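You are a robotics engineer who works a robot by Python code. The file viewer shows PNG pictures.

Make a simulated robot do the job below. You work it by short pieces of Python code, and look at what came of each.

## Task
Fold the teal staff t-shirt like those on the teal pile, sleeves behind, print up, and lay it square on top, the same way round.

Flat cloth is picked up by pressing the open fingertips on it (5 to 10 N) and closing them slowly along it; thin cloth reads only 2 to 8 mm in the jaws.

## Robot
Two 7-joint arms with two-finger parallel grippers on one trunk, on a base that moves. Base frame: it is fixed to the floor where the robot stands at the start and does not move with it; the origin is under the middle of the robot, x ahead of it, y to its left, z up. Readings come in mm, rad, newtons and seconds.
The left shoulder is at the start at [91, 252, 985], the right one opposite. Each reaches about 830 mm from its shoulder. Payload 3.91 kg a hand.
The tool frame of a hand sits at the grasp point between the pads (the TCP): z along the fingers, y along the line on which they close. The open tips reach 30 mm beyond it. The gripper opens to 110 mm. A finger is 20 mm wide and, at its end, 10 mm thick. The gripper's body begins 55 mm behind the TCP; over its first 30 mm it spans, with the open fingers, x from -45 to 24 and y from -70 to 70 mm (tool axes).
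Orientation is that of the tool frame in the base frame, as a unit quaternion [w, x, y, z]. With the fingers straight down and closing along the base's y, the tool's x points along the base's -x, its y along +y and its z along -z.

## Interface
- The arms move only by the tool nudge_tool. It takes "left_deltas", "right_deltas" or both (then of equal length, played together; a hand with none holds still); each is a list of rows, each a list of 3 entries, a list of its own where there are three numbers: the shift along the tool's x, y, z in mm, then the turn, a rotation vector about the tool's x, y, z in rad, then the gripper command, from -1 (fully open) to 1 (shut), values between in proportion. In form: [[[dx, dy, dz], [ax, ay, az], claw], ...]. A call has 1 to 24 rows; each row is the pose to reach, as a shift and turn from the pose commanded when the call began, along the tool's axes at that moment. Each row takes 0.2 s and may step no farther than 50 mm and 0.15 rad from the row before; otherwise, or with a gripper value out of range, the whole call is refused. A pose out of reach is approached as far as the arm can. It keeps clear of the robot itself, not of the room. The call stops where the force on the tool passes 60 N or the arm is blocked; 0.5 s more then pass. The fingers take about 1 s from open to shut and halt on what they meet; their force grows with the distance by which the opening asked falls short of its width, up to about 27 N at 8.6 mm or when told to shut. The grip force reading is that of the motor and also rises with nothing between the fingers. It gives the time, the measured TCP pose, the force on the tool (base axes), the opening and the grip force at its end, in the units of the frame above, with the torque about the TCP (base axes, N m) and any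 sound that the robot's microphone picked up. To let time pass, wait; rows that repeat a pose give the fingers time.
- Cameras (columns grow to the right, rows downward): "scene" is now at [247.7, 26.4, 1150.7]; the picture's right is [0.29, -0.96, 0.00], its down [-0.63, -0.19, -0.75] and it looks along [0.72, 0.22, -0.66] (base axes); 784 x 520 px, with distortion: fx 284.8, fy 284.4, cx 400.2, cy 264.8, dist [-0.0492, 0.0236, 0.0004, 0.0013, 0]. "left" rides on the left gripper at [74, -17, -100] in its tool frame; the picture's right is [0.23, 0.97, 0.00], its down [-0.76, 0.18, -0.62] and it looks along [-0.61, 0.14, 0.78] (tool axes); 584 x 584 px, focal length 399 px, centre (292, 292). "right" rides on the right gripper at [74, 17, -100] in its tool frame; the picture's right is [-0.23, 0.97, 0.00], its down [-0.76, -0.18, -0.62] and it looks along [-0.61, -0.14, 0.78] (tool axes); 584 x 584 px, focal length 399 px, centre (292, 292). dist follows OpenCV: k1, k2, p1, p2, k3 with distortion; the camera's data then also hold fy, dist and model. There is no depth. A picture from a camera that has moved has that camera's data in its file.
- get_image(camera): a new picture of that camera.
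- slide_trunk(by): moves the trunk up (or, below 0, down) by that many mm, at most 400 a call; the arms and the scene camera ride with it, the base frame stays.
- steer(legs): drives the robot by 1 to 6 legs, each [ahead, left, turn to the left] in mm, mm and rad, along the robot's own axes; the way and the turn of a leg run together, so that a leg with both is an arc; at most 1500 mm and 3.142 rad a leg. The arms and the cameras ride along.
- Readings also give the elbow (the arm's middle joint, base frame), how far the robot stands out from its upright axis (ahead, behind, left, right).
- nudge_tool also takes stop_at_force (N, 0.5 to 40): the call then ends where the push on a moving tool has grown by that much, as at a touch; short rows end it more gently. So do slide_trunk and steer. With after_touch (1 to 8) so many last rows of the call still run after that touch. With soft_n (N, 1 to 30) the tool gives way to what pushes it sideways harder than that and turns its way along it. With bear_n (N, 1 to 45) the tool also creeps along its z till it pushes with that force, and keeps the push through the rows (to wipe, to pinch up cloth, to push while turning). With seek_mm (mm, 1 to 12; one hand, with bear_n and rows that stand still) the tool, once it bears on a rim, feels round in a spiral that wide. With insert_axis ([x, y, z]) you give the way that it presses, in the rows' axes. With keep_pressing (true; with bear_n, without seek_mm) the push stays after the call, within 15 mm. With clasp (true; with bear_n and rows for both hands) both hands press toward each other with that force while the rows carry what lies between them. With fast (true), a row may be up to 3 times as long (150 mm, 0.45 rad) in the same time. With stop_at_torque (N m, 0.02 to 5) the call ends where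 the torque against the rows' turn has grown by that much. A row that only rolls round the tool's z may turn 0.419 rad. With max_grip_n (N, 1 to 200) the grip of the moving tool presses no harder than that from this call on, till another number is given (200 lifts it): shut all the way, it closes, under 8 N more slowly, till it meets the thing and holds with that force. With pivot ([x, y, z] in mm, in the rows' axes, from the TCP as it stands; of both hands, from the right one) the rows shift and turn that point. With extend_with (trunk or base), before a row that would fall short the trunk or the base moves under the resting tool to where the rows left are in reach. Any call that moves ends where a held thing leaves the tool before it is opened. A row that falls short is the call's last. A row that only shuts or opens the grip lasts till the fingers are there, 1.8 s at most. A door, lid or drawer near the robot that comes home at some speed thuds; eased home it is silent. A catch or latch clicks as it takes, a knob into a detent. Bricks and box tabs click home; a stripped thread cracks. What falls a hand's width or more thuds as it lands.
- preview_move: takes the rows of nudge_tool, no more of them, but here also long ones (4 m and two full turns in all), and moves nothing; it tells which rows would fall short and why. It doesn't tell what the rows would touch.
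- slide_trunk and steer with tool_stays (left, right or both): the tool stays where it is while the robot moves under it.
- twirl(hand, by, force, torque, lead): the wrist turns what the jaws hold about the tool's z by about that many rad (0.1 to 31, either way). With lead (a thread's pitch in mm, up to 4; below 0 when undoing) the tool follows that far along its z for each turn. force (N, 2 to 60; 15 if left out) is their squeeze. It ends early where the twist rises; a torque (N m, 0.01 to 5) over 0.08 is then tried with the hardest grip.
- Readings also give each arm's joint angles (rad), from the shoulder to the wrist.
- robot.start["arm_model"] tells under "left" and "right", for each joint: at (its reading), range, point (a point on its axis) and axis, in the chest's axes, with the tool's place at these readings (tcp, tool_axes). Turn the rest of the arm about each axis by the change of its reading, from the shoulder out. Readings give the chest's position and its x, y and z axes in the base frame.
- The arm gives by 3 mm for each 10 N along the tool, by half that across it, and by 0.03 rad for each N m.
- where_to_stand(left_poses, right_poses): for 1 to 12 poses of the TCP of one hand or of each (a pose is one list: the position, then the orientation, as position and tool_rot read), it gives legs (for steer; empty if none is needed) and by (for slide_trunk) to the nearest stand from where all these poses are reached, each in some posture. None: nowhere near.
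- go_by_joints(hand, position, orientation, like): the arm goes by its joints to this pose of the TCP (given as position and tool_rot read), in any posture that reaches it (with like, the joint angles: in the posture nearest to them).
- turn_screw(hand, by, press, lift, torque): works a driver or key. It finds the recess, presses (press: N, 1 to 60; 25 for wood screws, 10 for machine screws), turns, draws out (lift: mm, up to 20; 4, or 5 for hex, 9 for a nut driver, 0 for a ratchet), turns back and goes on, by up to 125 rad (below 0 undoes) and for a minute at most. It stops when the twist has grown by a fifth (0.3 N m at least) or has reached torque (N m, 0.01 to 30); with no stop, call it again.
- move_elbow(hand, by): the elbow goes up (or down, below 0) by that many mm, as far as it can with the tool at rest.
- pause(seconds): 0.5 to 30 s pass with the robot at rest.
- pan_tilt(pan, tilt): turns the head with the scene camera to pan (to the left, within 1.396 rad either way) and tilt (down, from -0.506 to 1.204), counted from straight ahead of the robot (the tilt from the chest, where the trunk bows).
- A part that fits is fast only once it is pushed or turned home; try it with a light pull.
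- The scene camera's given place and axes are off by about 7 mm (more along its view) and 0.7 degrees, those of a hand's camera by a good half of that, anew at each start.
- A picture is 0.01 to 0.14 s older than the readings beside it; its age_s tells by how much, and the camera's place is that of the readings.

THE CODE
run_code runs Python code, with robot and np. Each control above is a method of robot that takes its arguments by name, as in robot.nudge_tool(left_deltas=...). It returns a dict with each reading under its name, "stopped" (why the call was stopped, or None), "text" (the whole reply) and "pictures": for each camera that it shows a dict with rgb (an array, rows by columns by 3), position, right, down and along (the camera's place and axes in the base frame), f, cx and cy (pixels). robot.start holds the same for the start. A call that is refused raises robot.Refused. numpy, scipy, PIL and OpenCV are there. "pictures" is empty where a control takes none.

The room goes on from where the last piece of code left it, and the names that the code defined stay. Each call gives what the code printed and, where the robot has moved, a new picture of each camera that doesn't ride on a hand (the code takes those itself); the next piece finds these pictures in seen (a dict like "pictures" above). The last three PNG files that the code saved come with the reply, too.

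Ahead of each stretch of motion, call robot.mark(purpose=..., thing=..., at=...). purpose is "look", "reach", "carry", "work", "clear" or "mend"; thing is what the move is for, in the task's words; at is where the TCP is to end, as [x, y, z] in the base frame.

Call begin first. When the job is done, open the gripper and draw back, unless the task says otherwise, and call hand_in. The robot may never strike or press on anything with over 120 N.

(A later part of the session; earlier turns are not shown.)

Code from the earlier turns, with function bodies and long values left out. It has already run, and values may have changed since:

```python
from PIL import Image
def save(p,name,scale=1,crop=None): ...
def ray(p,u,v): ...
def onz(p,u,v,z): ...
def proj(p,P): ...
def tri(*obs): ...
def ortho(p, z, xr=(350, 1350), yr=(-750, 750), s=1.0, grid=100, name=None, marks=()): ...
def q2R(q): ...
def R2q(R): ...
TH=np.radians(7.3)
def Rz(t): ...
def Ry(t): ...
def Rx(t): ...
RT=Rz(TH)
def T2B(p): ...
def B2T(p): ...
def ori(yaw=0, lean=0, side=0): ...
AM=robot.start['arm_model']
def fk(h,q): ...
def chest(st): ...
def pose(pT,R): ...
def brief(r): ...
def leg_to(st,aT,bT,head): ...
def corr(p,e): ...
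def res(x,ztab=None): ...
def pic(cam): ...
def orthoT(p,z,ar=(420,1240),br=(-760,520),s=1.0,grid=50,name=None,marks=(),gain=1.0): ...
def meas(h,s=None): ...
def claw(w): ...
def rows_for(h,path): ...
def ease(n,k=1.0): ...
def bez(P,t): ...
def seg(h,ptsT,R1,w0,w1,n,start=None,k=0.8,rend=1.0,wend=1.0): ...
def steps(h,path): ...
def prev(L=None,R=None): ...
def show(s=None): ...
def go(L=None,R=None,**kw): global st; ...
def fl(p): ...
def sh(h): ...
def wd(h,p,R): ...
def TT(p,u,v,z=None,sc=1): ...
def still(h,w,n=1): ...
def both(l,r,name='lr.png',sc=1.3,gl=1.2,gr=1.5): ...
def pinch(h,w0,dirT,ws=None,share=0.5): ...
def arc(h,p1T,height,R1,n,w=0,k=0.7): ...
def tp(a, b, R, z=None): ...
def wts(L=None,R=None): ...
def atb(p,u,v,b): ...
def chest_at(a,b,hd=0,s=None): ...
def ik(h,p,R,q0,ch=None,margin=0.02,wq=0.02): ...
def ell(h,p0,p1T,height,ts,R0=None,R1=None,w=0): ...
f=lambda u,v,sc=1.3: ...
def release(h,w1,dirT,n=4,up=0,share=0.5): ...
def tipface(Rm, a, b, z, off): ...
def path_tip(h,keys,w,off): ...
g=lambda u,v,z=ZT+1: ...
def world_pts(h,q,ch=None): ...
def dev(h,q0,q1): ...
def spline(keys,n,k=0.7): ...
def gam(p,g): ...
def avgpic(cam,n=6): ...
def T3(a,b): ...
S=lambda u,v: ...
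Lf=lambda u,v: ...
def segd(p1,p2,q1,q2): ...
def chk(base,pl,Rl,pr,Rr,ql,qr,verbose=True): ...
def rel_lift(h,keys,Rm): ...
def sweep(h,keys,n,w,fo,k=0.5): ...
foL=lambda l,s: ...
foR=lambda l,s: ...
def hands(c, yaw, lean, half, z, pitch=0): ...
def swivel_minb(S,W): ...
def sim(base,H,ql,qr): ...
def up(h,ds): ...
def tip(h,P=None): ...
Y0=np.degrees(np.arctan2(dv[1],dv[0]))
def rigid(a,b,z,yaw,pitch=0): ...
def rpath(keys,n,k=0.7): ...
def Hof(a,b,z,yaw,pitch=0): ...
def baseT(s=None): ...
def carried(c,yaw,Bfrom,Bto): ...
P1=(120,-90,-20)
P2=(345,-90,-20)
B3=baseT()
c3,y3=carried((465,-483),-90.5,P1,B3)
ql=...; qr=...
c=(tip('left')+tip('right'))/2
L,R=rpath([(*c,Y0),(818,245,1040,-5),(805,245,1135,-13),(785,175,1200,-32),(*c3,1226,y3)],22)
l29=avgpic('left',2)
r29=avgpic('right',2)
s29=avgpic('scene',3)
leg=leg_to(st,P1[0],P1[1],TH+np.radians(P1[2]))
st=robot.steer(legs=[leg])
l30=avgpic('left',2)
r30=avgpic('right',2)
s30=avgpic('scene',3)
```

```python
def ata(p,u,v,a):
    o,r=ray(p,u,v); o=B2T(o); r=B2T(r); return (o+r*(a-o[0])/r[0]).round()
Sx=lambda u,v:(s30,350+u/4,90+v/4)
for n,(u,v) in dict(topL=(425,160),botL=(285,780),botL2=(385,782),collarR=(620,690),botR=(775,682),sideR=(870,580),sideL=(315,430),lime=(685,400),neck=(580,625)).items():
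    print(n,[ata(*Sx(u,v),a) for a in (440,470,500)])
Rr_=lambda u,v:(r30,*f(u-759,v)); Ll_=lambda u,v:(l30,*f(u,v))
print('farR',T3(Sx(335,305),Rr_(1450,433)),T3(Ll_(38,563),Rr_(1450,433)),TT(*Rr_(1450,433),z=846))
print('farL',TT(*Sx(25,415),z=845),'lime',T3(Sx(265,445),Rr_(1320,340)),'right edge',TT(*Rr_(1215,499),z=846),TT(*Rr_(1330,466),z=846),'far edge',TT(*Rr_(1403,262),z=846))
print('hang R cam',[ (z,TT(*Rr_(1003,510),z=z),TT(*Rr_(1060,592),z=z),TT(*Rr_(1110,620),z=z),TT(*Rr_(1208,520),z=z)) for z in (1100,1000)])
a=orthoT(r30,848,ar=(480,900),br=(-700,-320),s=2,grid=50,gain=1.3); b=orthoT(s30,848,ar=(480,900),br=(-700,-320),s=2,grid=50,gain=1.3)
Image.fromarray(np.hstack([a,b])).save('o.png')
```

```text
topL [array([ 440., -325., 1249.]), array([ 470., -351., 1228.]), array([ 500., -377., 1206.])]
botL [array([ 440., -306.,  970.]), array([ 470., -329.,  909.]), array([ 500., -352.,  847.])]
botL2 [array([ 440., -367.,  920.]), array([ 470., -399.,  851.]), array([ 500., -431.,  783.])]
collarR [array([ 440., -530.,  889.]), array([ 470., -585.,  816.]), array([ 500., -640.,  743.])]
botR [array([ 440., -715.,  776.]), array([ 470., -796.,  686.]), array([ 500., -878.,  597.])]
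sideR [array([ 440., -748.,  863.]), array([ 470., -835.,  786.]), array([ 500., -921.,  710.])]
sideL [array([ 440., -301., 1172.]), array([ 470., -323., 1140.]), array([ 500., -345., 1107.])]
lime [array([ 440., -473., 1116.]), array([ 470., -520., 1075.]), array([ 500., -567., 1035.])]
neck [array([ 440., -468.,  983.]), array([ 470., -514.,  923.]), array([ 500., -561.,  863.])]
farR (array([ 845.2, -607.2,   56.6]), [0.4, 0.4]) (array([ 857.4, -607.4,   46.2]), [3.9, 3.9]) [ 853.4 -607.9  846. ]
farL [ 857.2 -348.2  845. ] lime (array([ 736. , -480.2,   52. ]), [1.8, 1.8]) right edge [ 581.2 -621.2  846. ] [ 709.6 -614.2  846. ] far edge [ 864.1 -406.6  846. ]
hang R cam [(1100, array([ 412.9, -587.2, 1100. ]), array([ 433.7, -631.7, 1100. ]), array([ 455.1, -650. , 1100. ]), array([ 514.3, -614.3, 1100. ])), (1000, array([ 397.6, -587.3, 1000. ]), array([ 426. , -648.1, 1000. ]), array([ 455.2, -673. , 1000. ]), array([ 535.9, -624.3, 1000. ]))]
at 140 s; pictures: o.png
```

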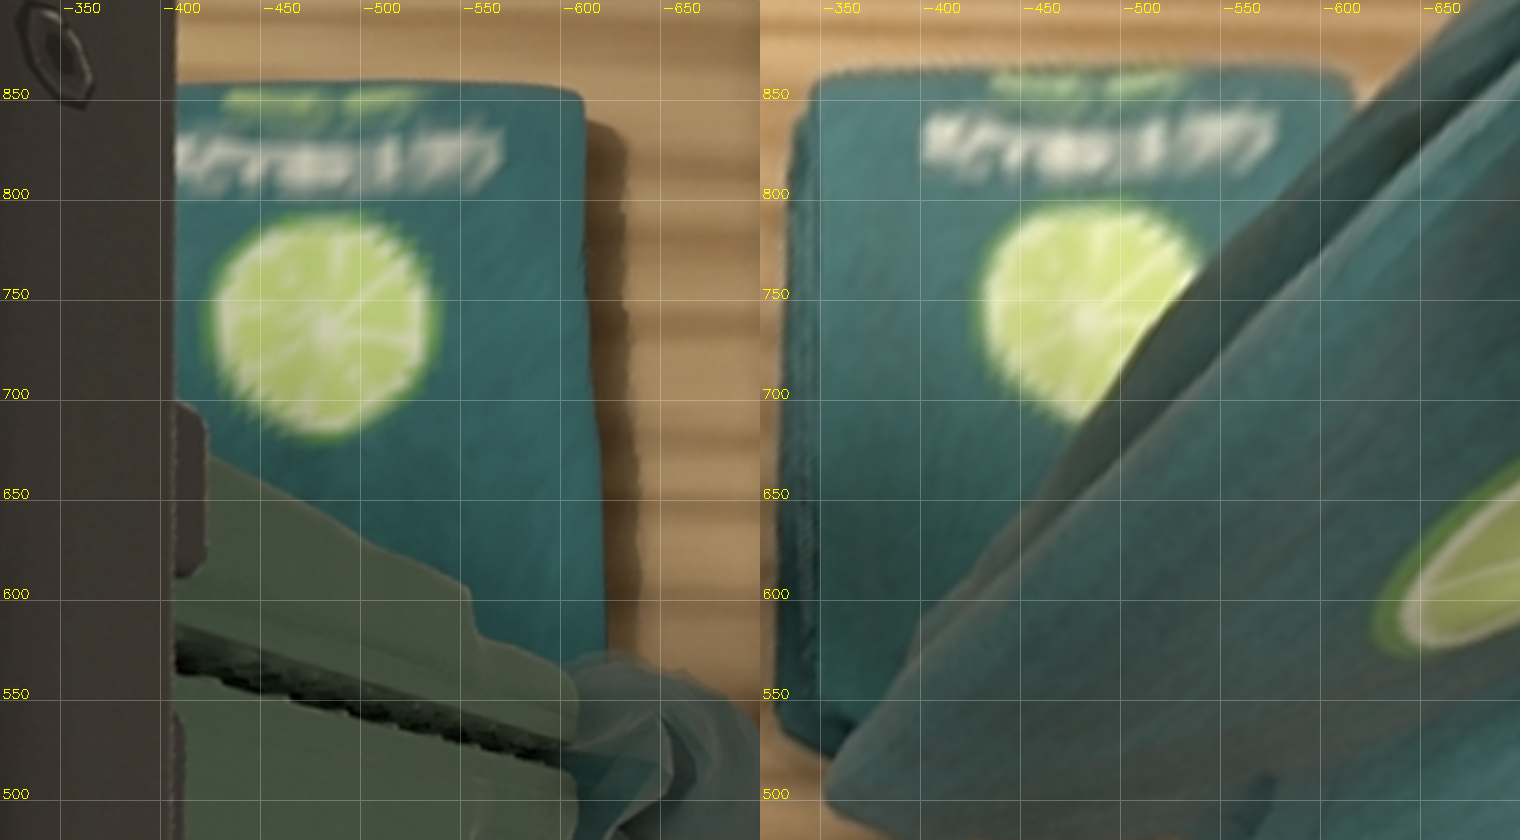

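```python
print('table edge',TT(*Rr_(1135,627)),TT(*Rr_(1517,528)),'skirting',TT(*Rr_(760,640),z=0),TT(*Rr_(1020,577),z=0), st['stands out'])
def shoulders(B):
    c,C=chest_at(*B); return [B2T(C@np.array(AM[h]['point'][1])+c) for h in ('left','right')]
def wrists(H): return [H[0]-190*(RT.T@H[1])[:,2],H[2]-190*(RT.T@H[3])[:,2]]
Wm=wrists(Hof(675,-480,1045,-90)); We=wrists(Hof(862,-480,878,-90))
best=[]
for a in range(280,420,10):
  for b in range(-130,0,10):
    for hd in range(-40,1,5):
        Sh=shoulders((a,b,hd))
        if max(np.linalg.norm(We[i]-Sh[i]) for i in (0,1))>622: continue
        best.append((swivel_minb(Sh[1],Wm[1]),a,b,hd))
best.sort(reverse=True); print([tuple(round(v) for v in x) for x in best[:10]])
ql=np.array(st['left_joint angles']); qr=np.array(st['right_joint angles'])
ql,qr=sim(tuple(round(v) for v in baseT()),Hof(675,-480,1045,-90),ql,qr)
for x in best[:3]:
    a_,b_=sim(x[1:],Hof(675,-480,1045,-90),ql,qr); sim(x[1:],Hof(862,-480,878,-90),a_,b_)
```

```text
table edge [ 479.1 -731.3  801. ] [ 930.9 -730.1  801. ] skirting [-336.9 -759.6    0. ] [ 259.5 -755.4    0. ] [540.0, 280.0, 310.0, 540.0]
[(-572, 390, -10, -25), (-574, 400, -10, -25), (-574, 410, -20, -30), (-576, 410, -10, -25), (-582, 390, -20, -25), (-584, 410, -30, -30), (-584, 400, -20, -25), (-585, 410, -20, -25), (-591, 390, -30, -25), (-593, 400, -20, -20)]
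(121, -98, -19) L [ 1.8  0.  -1.5  0.9  1.7 -1.2 -0.4] 0 606 | R [ 2.   0.2 -2.   0.7 -1.6  1.5  1.7] 0 625 elb [ 368. -479. 1268.] minb -487 gap 181 head 339
(390, -10, -25) L [ 1.8 -0.1 -1.5  1.5  1.3 -1.2  0.5] 0 510 | R [ 2.2  1.  -2.1  1.8 -1.8  1.5  2. ] 0 435 elb [ 384. -564. 1302.] minb -572 gap 181 head 256
(390, -10, -25) L [ 1.5 -0.1 -1.5  0.8  1.4 -0.9 -0.2] 0 614 | R [ 1.7  0.3 -2.   0.7 -1.8  1.2  1.7] 0 621 elb [ 576. -441. 1181.] minb -445 gap 181 head 313
(400, -10, -25) L [ 1.8 -0.1 -1.5  1.5  1.3 -1.2  0.5] 0 507 | R [ 2.2  1.  -2.1  1.9 -1.8  1.6  2. ] 0 427 elb [ 384. -567. 1300.] minb -574 gap 181 head 250
(400, -10, -25) L [ 1.5 -0.1 -1.6  0.8  1.4 -0.9 -0.2] 0 608 | R [ 1.7  0.3 -2.   0.8 -1.8  1.2  1.8] 0 613 elb [ 576. -455. 1186.] minb -459 gap 181 head 317
(410, -20, -30) L [ 1.8 -0.  -1.5  1.7  1.3 -1.2  0.7] 0 478 | R [ 2.2  0.9 -2.1  1.8 -1.8  1.5  2. ] 0 434 elb [ 386. -564. 1309.] minb -574 gap 181 head 250
(410, -20, -30) L [ 1.5  0.1 -1.6  1.1  1.3 -0.9  0. ] 0 575 | R [ 1.7  0.2 -2.   0.7 -1.8  1.2  1.7] 0 621 elb [ 575. -443. 1181.] minb -447 gap 181 head 360
at 140 s; pictures: none, as the robot has not moved
```

```python
c=(tip('left')+tip('right'))/2
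robot.mark(purpose='carry',thing='folded teal t-shirt onto the teal pile',at=fl([852,-364,902]))
L,R=rpath([(*c,-89.5),(468,-482,1195,-89.6),(490,-481,1168,-89.7),(545,-481,1148,-89.7),(612,-481,1108,-89.7),(672,-481,1048,-89.7)],20,0.6)
r=prev(L,R)
if 'short' not in r['text']:
    go(L,R)
    l31=avgpic('left',2); r31=avgpic('right',2); both(l31,r31,gl=1.5,gr=1.5); s31=avgpic('scene',3)
    save(gam(s31,1.4),'s.png',5,crop=(330,110,600,330))
```

```text
L (np.float64(24.6), 0.004)
R (np.float64(24.6), 0.011)
every row is in reach
left T [ 671.3 -365.6 1076.2] z [ 0.001 -0.455 -0.891] y [ 1.    -0.     0.001] F [-0.1, 0.2, 0.0] M [0.0, 0.01, 0.06] w 6.0 g 21.2 
   q [1.803, 0.016, -1.485, 0.901, 1.672, -1.187, -0.377] elb [ 538.   -2. 1230.]
right T [ 671.8 -569.6 1074.7] z [ 0.004 -0.458 -0.889] y [-1.    -0.003 -0.003] F [0.2, -0.6, -0.8] M [0.07, 0.05, 0.01] w 2.4 g 22.5 
   q [1.97, 0.19, -1.995, 0.688, -1.642, 1.499, 1.716] elb [ 363. -486. 1270.]
t 144.5 stopped None base [121. -98.] -0.334 chest z 1237.0 ["left joints allow a turn about the tool's z of: [2.618, -3.316]", "right joints allow a turn about the tool's z of: [1.222, -4.712]", 'stops so far: 1']
at 145 s; pictures: scene, lr.png, s.png
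```

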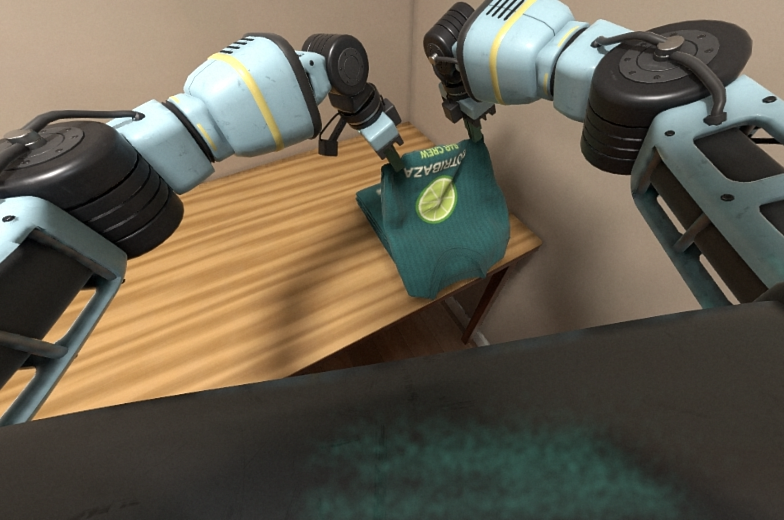

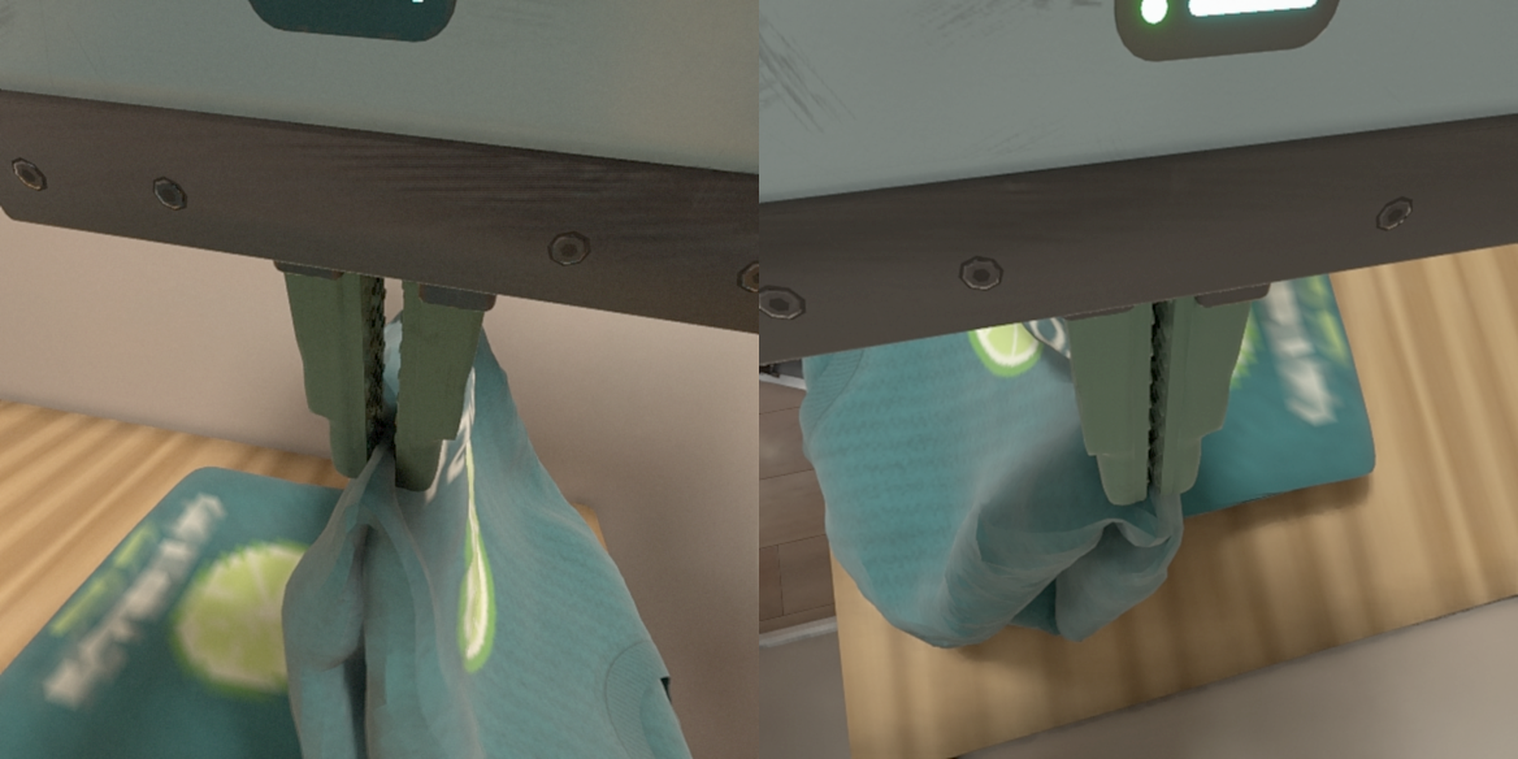

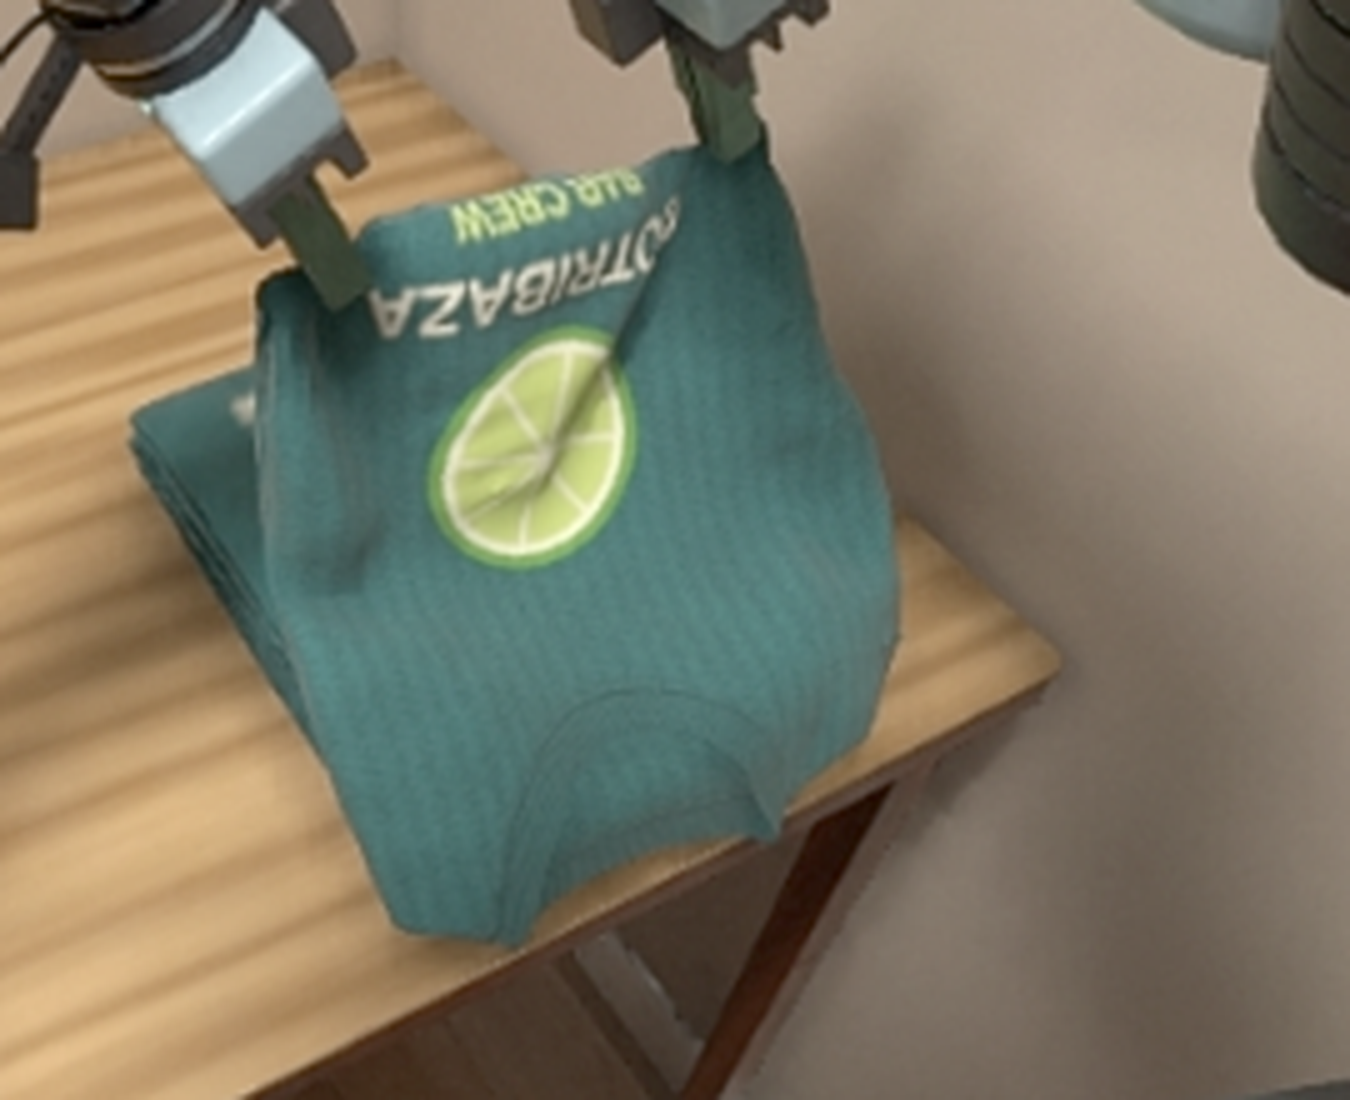

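```python
Sx=lambda u,v:(s31,330+u/5,110+v/5); Rr_=lambda u,v:(r31,*f(u-759,v)); Ll_=lambda u,v:(l31,*f(u,v))
for n,(u,v) in dict(shL=(398,928),colL=(520,948),colR=(777,840),shR=(868,740),neck=(645,690),sideR=(900,600),sideL=(330,765)).items():
    print(n,[TT(*Sx(u,v),z=z)[:2] for z in (830,850,870,890)])
print('colR',T3(Sx(777,840),Rr_(803,432)),T3(Sx(777,840),Ll_(670,682)))
print('R cam side',[[TT(*Rr_(u,v),z=z)[:2] for u,v in ((860,595),(940,645),(1075,640))] for z in (850,880,910)])
a=orthoT(r31,865,ar=(440,900),br=(-700,-280),s=1.8,grid=50,gain=1.3); b=orthoT(s31,865,ar=(440,900),br=(-700,-280),s=1.8,grid=50,gain=1.3)
Image.fromarray(np.hstack([a,b])).save('o.png')
```

```text
shL [array([ 497.3, -320.2]), array([ 488. , -314.1]), array([ 478.6, -308. ]), array([ 469.2, -301.8])]
colL [array([ 461.9, -363.3]), array([ 453.8, -355.7]), array([ 445.7, -348. ]), array([ 437.6, -340.4])]
colR [array([ 451.8, -502.2]), array([ 444. , -489.7]), array([ 436.2, -477.1]), array([ 428.5, -464.6])]
shR [array([ 476.8, -580.5]), array([ 468.2, -565.2]), array([ 459.5, -549.9]), array([ 450.9, -534.6])]
neck [array([ 556.8, -500.6]), array([ 545.4, -488.1]), array([ 533.9, -475.6]), array([ 522.4, -463.1])]
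sideR [array([ 541.6, -659.3]), array([ 530.6, -641.2]), array([ 519.7, -623.1]), array([ 508.8, -605.1])]
sideL [array([ 592.5, -336.6]), array([ 579.8, -329.9]), array([ 567.1, -323.2]), array([ 554.4, -316.4])]
colR (array([ 464.1, -509.4,    8.4]), [7.1, 7.1]) (array([ 467.4, -531.3,   -2.5]), [8.0, 8.0])
R cam side [[array([ 513.3, -617.2]), array([ 555.2, -655.2]), array([ 633.6, -670.6])], [array([ 525.5, -614.3]), array([ 563.7, -649.1]), array([ 635.4, -663.1])], [array([ 537.6, -611.5]), array([ 572.2, -642.9]), array([ 637.1, -655.6])]]
at 145 s; pictures: o.png
```

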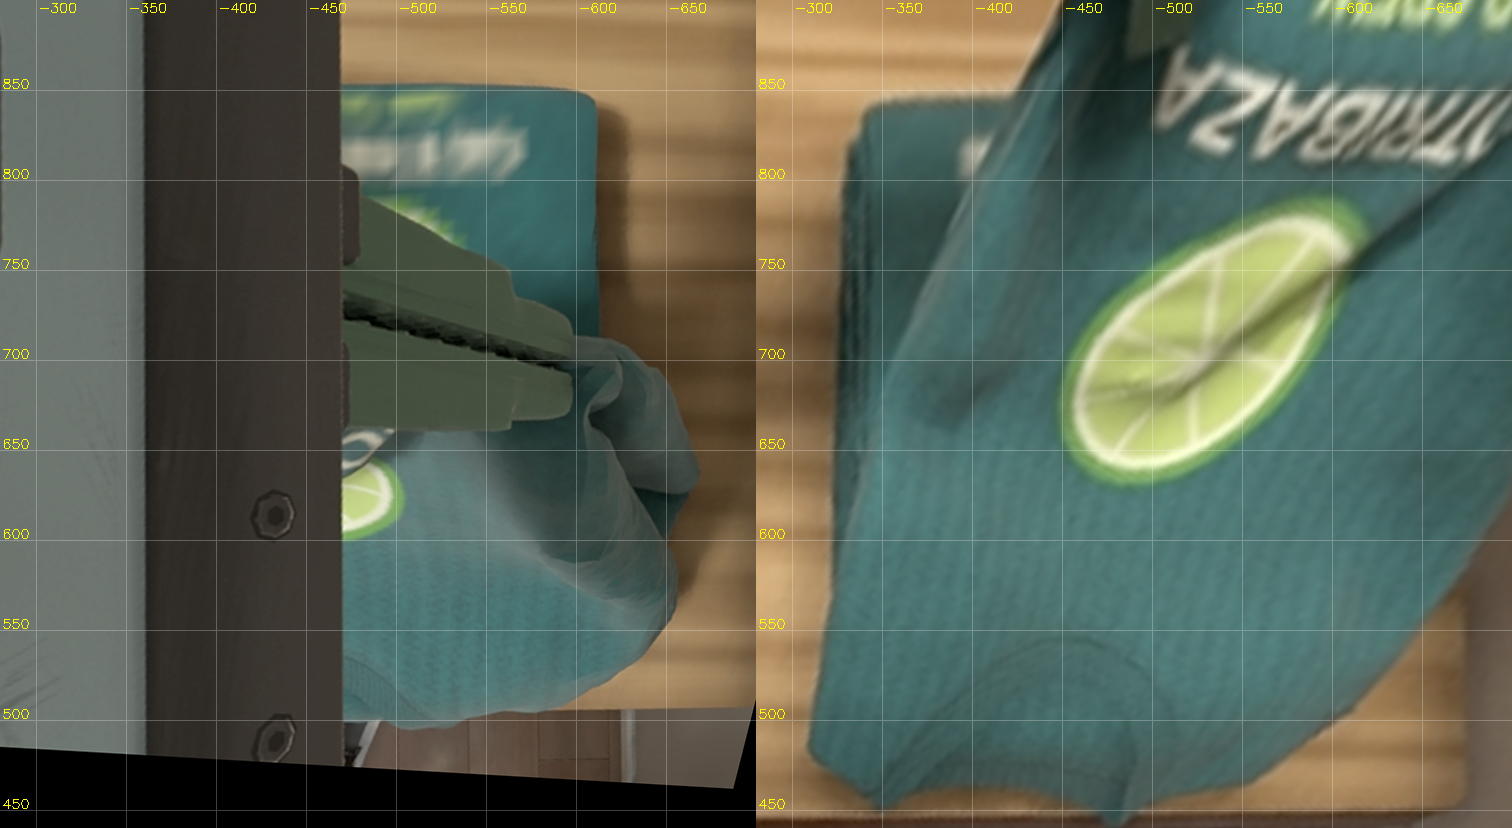

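```python
leg=leg_to(st,385,-38,TH+np.radians(-25)); print(leg)
st=robot.steer(legs=[leg],tool_stays='both'); show()
cmd={h:meas(h) for h in ('left','right')}
c=(tip('left')+tip('right'))/2; print(c,tip('right')-tip('left'))
L,R=rpath([(*c,-89.8),(740,-481,992,-89.8),(805,-481,932,-89.8),(848,-481,880,-89.8)],14,0.7)
r=prev(L,R)
```

```text
[222.39953042888516, 155.13783438822895, -0.10192327760299633]
left T [ 672.9 -366.4 1076.5] z [-0.005 -0.453 -0.891] y [ 1.    -0.01  -0.001] F [0.0, -0.6, 0.1] M [0.09, 0.02, 0.05] w 6.0 g 21.6 
   q [1.897, -0.035, -1.613, 1.623, 1.398, -1.119, 0.581] elb [ 803.    0. 1258.]
right T [ 673.4 -570.6 1074.3] z [-0.001 -0.453 -0.891] y [-1.     0.006 -0.002] F [0.0, -0.5, -1.0] M [0.07, 0.03, 0.03] w 2.4 g 22.6 
   q [2.243, 0.906, -2.093, 1.892, -1.794, 1.548, 2.087] elb [ 391. -588. 1313.]
t 151.3 stopped None base [391. -37.] -0.44 chest z 1237.3 ['stops so far: 1']
[ 673.0334 -482.0751 1048.6585] [   0.5575 -204.2173   -2.1983]
L (np.float64(27.5), 0.008)
R (np.float64(27.5), 0.006)
every row is in reach
at 151 s; pictures: scene
```

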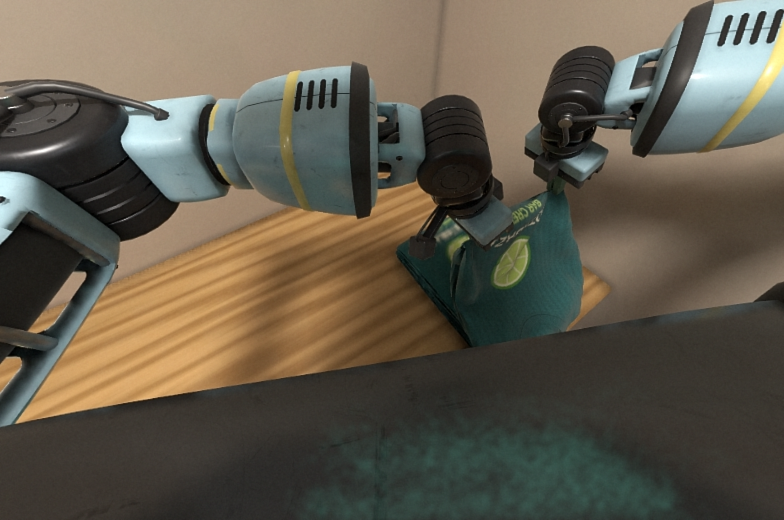

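```python
go(L,R)
l32=avgpic('left',2); r32=avgpic('right',2); both(l32,r32,gl=1.5,gr=1.5); s32=avgpic('scene',4)
save(gam(s32,1.5),'s.png',5,crop=(370,170,640,380))
orthoT(s32,870,ar=(440,920),br=(-720,-260),s=2,grid=50,gain=1.5,name='o.png');
```

```text
left T [ 847.7 -364.5  906.9] z [-0.007 -0.456 -0.89 ] y [ 1.    -0.006 -0.004] F [-0.2, -0.5, 0.7] M [0.05, 0.11, 0.02] w 6.3 g 21.8 
   q [1.562, 0.014, -1.674, 1.049, 1.447, -0.883, -0.087] elb [ 801.   18. 1147.]
right T [ 847.6 -569.9  905.6] z [ 0.007 -0.458 -0.889] y [-1.    -0.002 -0.006] F [-0.5, -0.6, -0.4] M [0.06, 0.05, 0.03] w 2.4 g 22.8 
   q [1.738, 0.323, -2.033, 0.915, -1.82, 1.239, 1.873] elb [ 563. -486. 1195.]
t 154.5 stopped None base [391. -37.] -0.44 chest z 1237.6 ["left joints allow a turn about the tool's z of: [2.793, -3.142]", "right joints allow a turn about the tool's z of: [1.047, -4.887]", 'stops so far: 1']
at 156 s; pictures: scene, lr.png, s.png, o.png
```

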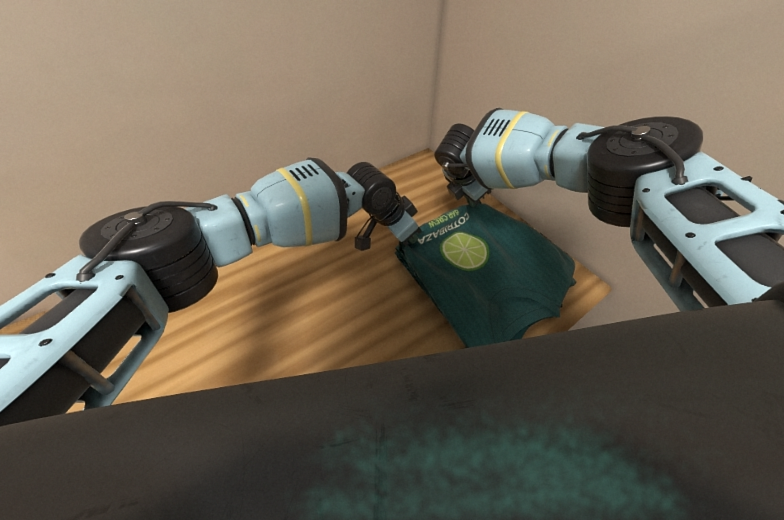

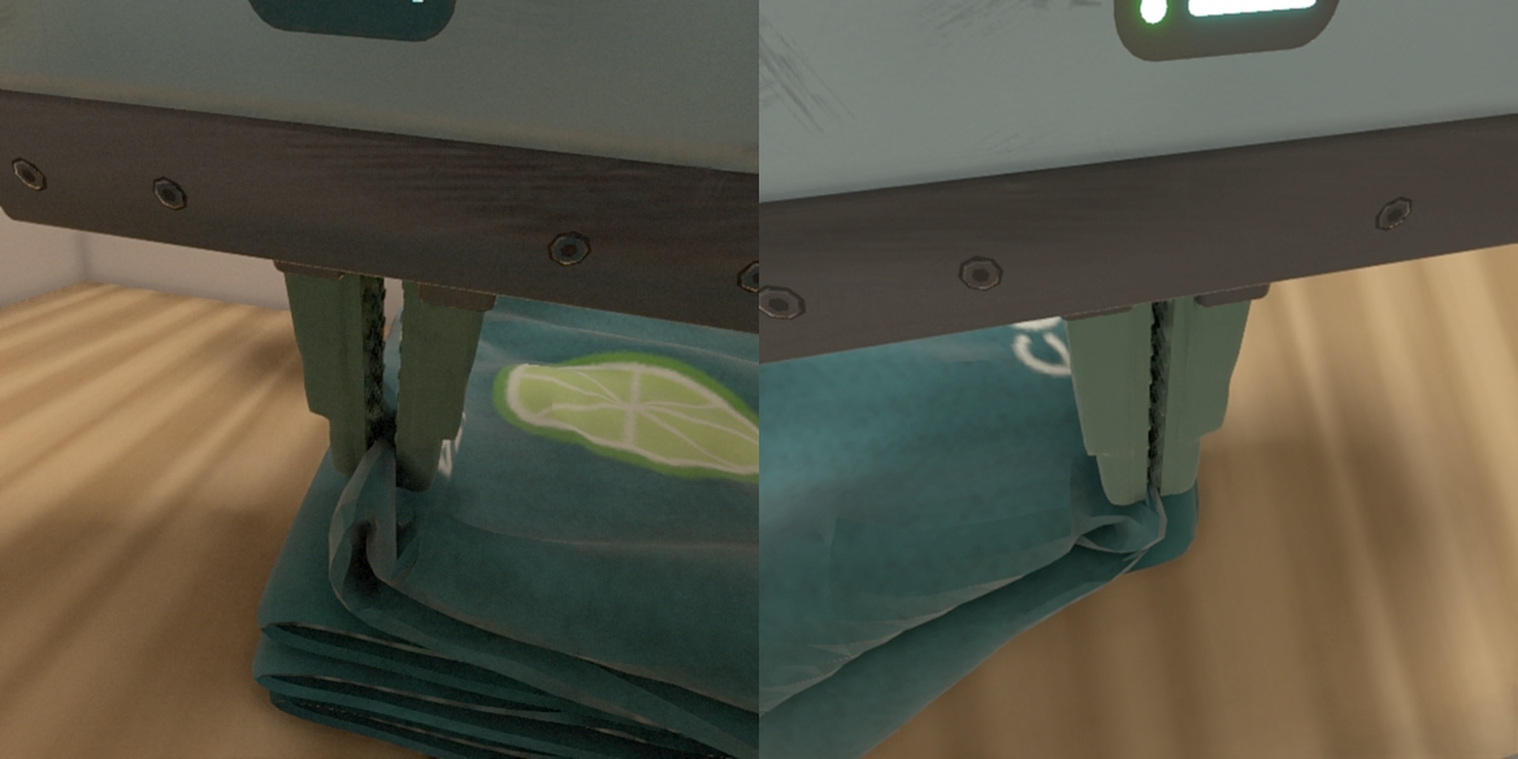

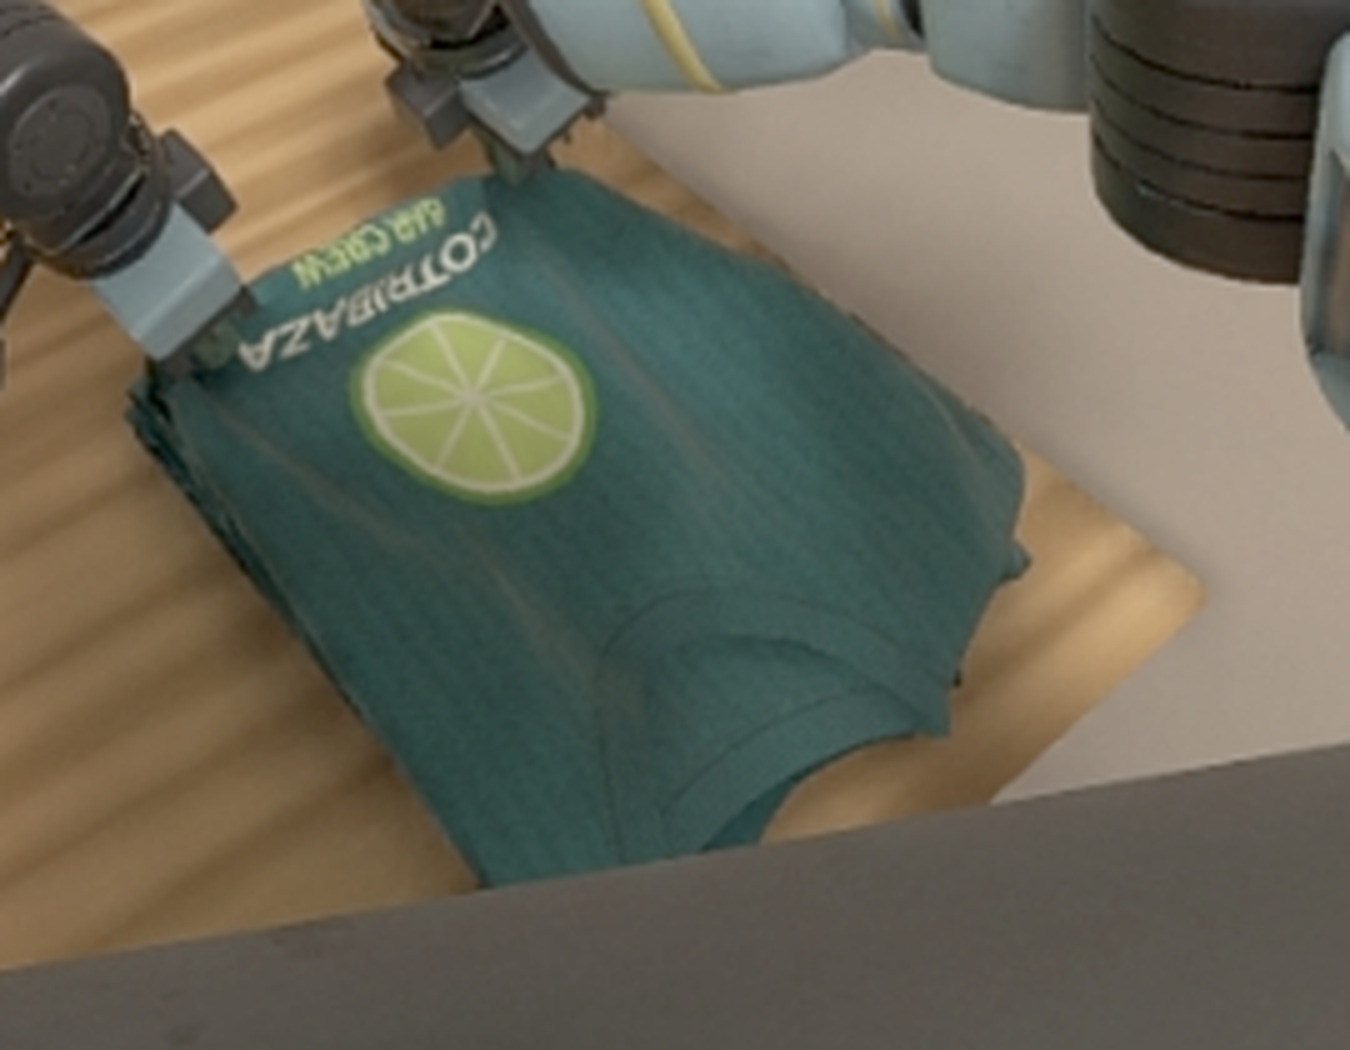

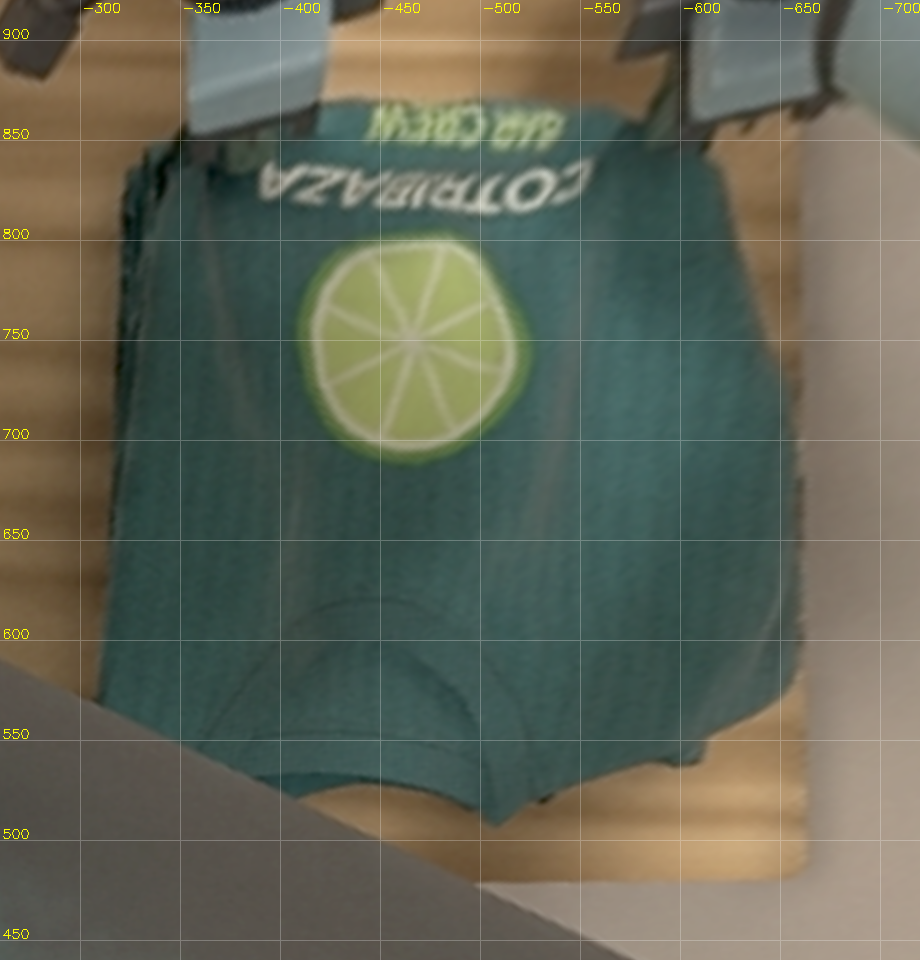

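```python
def feas(B,H):
    Sh=shoulders(B); W=wrists(H); out=[]
    yb=Rz(np.radians(B[2]))@np.array([0,1.,0])
    for i,sg in ((0,1),(1,-1)):
        v=W[i]-Sh[i]; d=np.linalg.norm(v)
        off=np.degrees(np.arccos(np.clip((334**2+d*d-309**2)/(2*334*d),-1,1)))
        j2=np.degrees(np.arcsin(sg*v@yb/d))+off
        out+=[(628-d)/4,(d-280)/4,j2+17]
    hd=np.array([B[0],B[1],1390.])+Rz(np.radians(B[2]))@np.array([110.,0,0])
    out.append((min(np.linalg.norm(W[i]-hd) for i in (0,1))-215)/3)
    return min(out)
def HV(a0,a1,b,z): return (np.array([a0,b,z+30.]),ori(0),np.array([a1,b,z+30.]),ori(-180))
def search(Hs,ar,br,hr,n=6):
    out=[]
    for a in ar:
        for b in br:
            for hd in hr: out.append((round(min(feas((a,b,hd),H) for H in Hs),1),a,b,hd))
    out.sort(reverse=True); return out[:n]
print((RT.T@Hof(780,400,1160,0,15)[1])[:,2])
for ac in (780,810):
  for p0,p1 in ((0,0),(20,0),(20,-15)):
    Hs=[Hof(ac,410,1165,0,p0),Hof(ac,260,1020,0,0),Hof(ac,75,835,0,p1)]
    print(ac,p0,p1,search(Hs,range(180,340,20),range(140,300,20),range(-10,25,5),3),search(Hs+[HV(ac-85,ac+85,380,815)],range(180,340,20),range(140,300,20),range(-10,25,5),3))
```

```text
[ 0.4571  0.2245 -0.8606]
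780 0 0 [(np.float64(-2.4), 320, 180, 15), (np.float64(-2.5), 320, 160, 20), (np.float64(-3.5), 320, 140, 20)] [(np.float64(-5.9), 320, 180, 20), (np.float64(-7.1), 300, 180, 20), (np.float64(-7.6), 320, 160, 20)]
780 20 0 [(np.float64(4.4), 320, 140, 15), (np.float64(3.8), 300, 140, 15), (np.float64(2.3), 320, 160, 10)] [(np.float64(-5.9), 320, 180, 20), (np.float64(-7.1), 300, 180, 20), (np.float64(-7.6), 320, 160, 20)]
780 20 -15 [(np.float64(8.4), 300, 140, 20), (np.float64(7.3), 280, 140, 20), (np.float64(6.8), 280, 160, 15)] [(np.float64(-3.8), 300, 200, 20), (np.float64(-4.2), 320, 180, 20), (np.float64(-5.6), 300, 220, 20)]
810 0 0 [(np.float64(-4.0), 320, 160, 20), (np.float64(-5.4), 320, 180, 15), (np.float64(-5.6), 300, 160, 20)] [(np.float64(-8.8), 320, 180, 20), (np.float64(-10.4), 320, 240, 10), (np.float64(-10.6), 320, 200, 15)]
810 20 0 [(np.float64(3.2), 320, 140, 15), (np.float64(0.6), 320, 180, 10), (np.float64(0.6), 300, 140, 15)] [(np.float64(-8.8), 320, 180, 20), (np.float64(-10.4), 320, 240, 10), (np.float64(-10.6), 320, 200, 15)]
810 20 -15 [(np.float64(8.0), 320, 160, 15), (np.float64(7.9), 320, 140, 20), (np.float64(6.6), 300, 140, 20)] [(np.float64(-5.1), 320, 240, 15), (np.float64(-5.5), 320, 220, 20), (np.float64(-5.6), 320, 200, 20)]
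at 156 s; pictures: none, as the robot has not moved
```

```python
s=avgpic('scene'); l=avgpic('left'); r=avgpic('right')
save(gam(s,1.3),'s.png',1.6)
both(l,r)
orthoT(s,860,ar=(420,1000),br=(-760,-180),s=1.6,grid=50,gain=1.4,name='o.png')
show()
```

```text
left T [ 847.7 -364.5  906.9] z [-0.007 -0.456 -0.89 ] y [ 1.    -0.006 -0.004] F [-0.2, -0.5, 0.7] M [0.05, 0.11, 0.02] w 6.3 g 21.8 
   q [1.562, 0.014, -1.674, 1.049, 1.447, -0.883, -0.087] elb [ 801.   18. 1147.]
right T [ 847.6 -569.9  905.6] z [ 0.007 -0.458 -0.889] y [-1.    -0.002 -0.006] F [-0.5, -0.6, -0.4] M [0.06, 0.05, 0.03] w 2.4 g 22.8 
   q [1.738, 0.323, -2.033, 0.915, -1.82, 1.239, 1.873] elb [ 563. -486. 1195.]
t 154.5 stopped None base [391. -37.] -0.44 chest z 1237.6 ["left joints allow a turn about the tool's z of: [2.793, -3.142]", "right joints allow a turn about the tool's z of: [1.047, -4.887]", 'stops so far: 1']
at 160 s; pictures: s.png, lr.png, o.png
```

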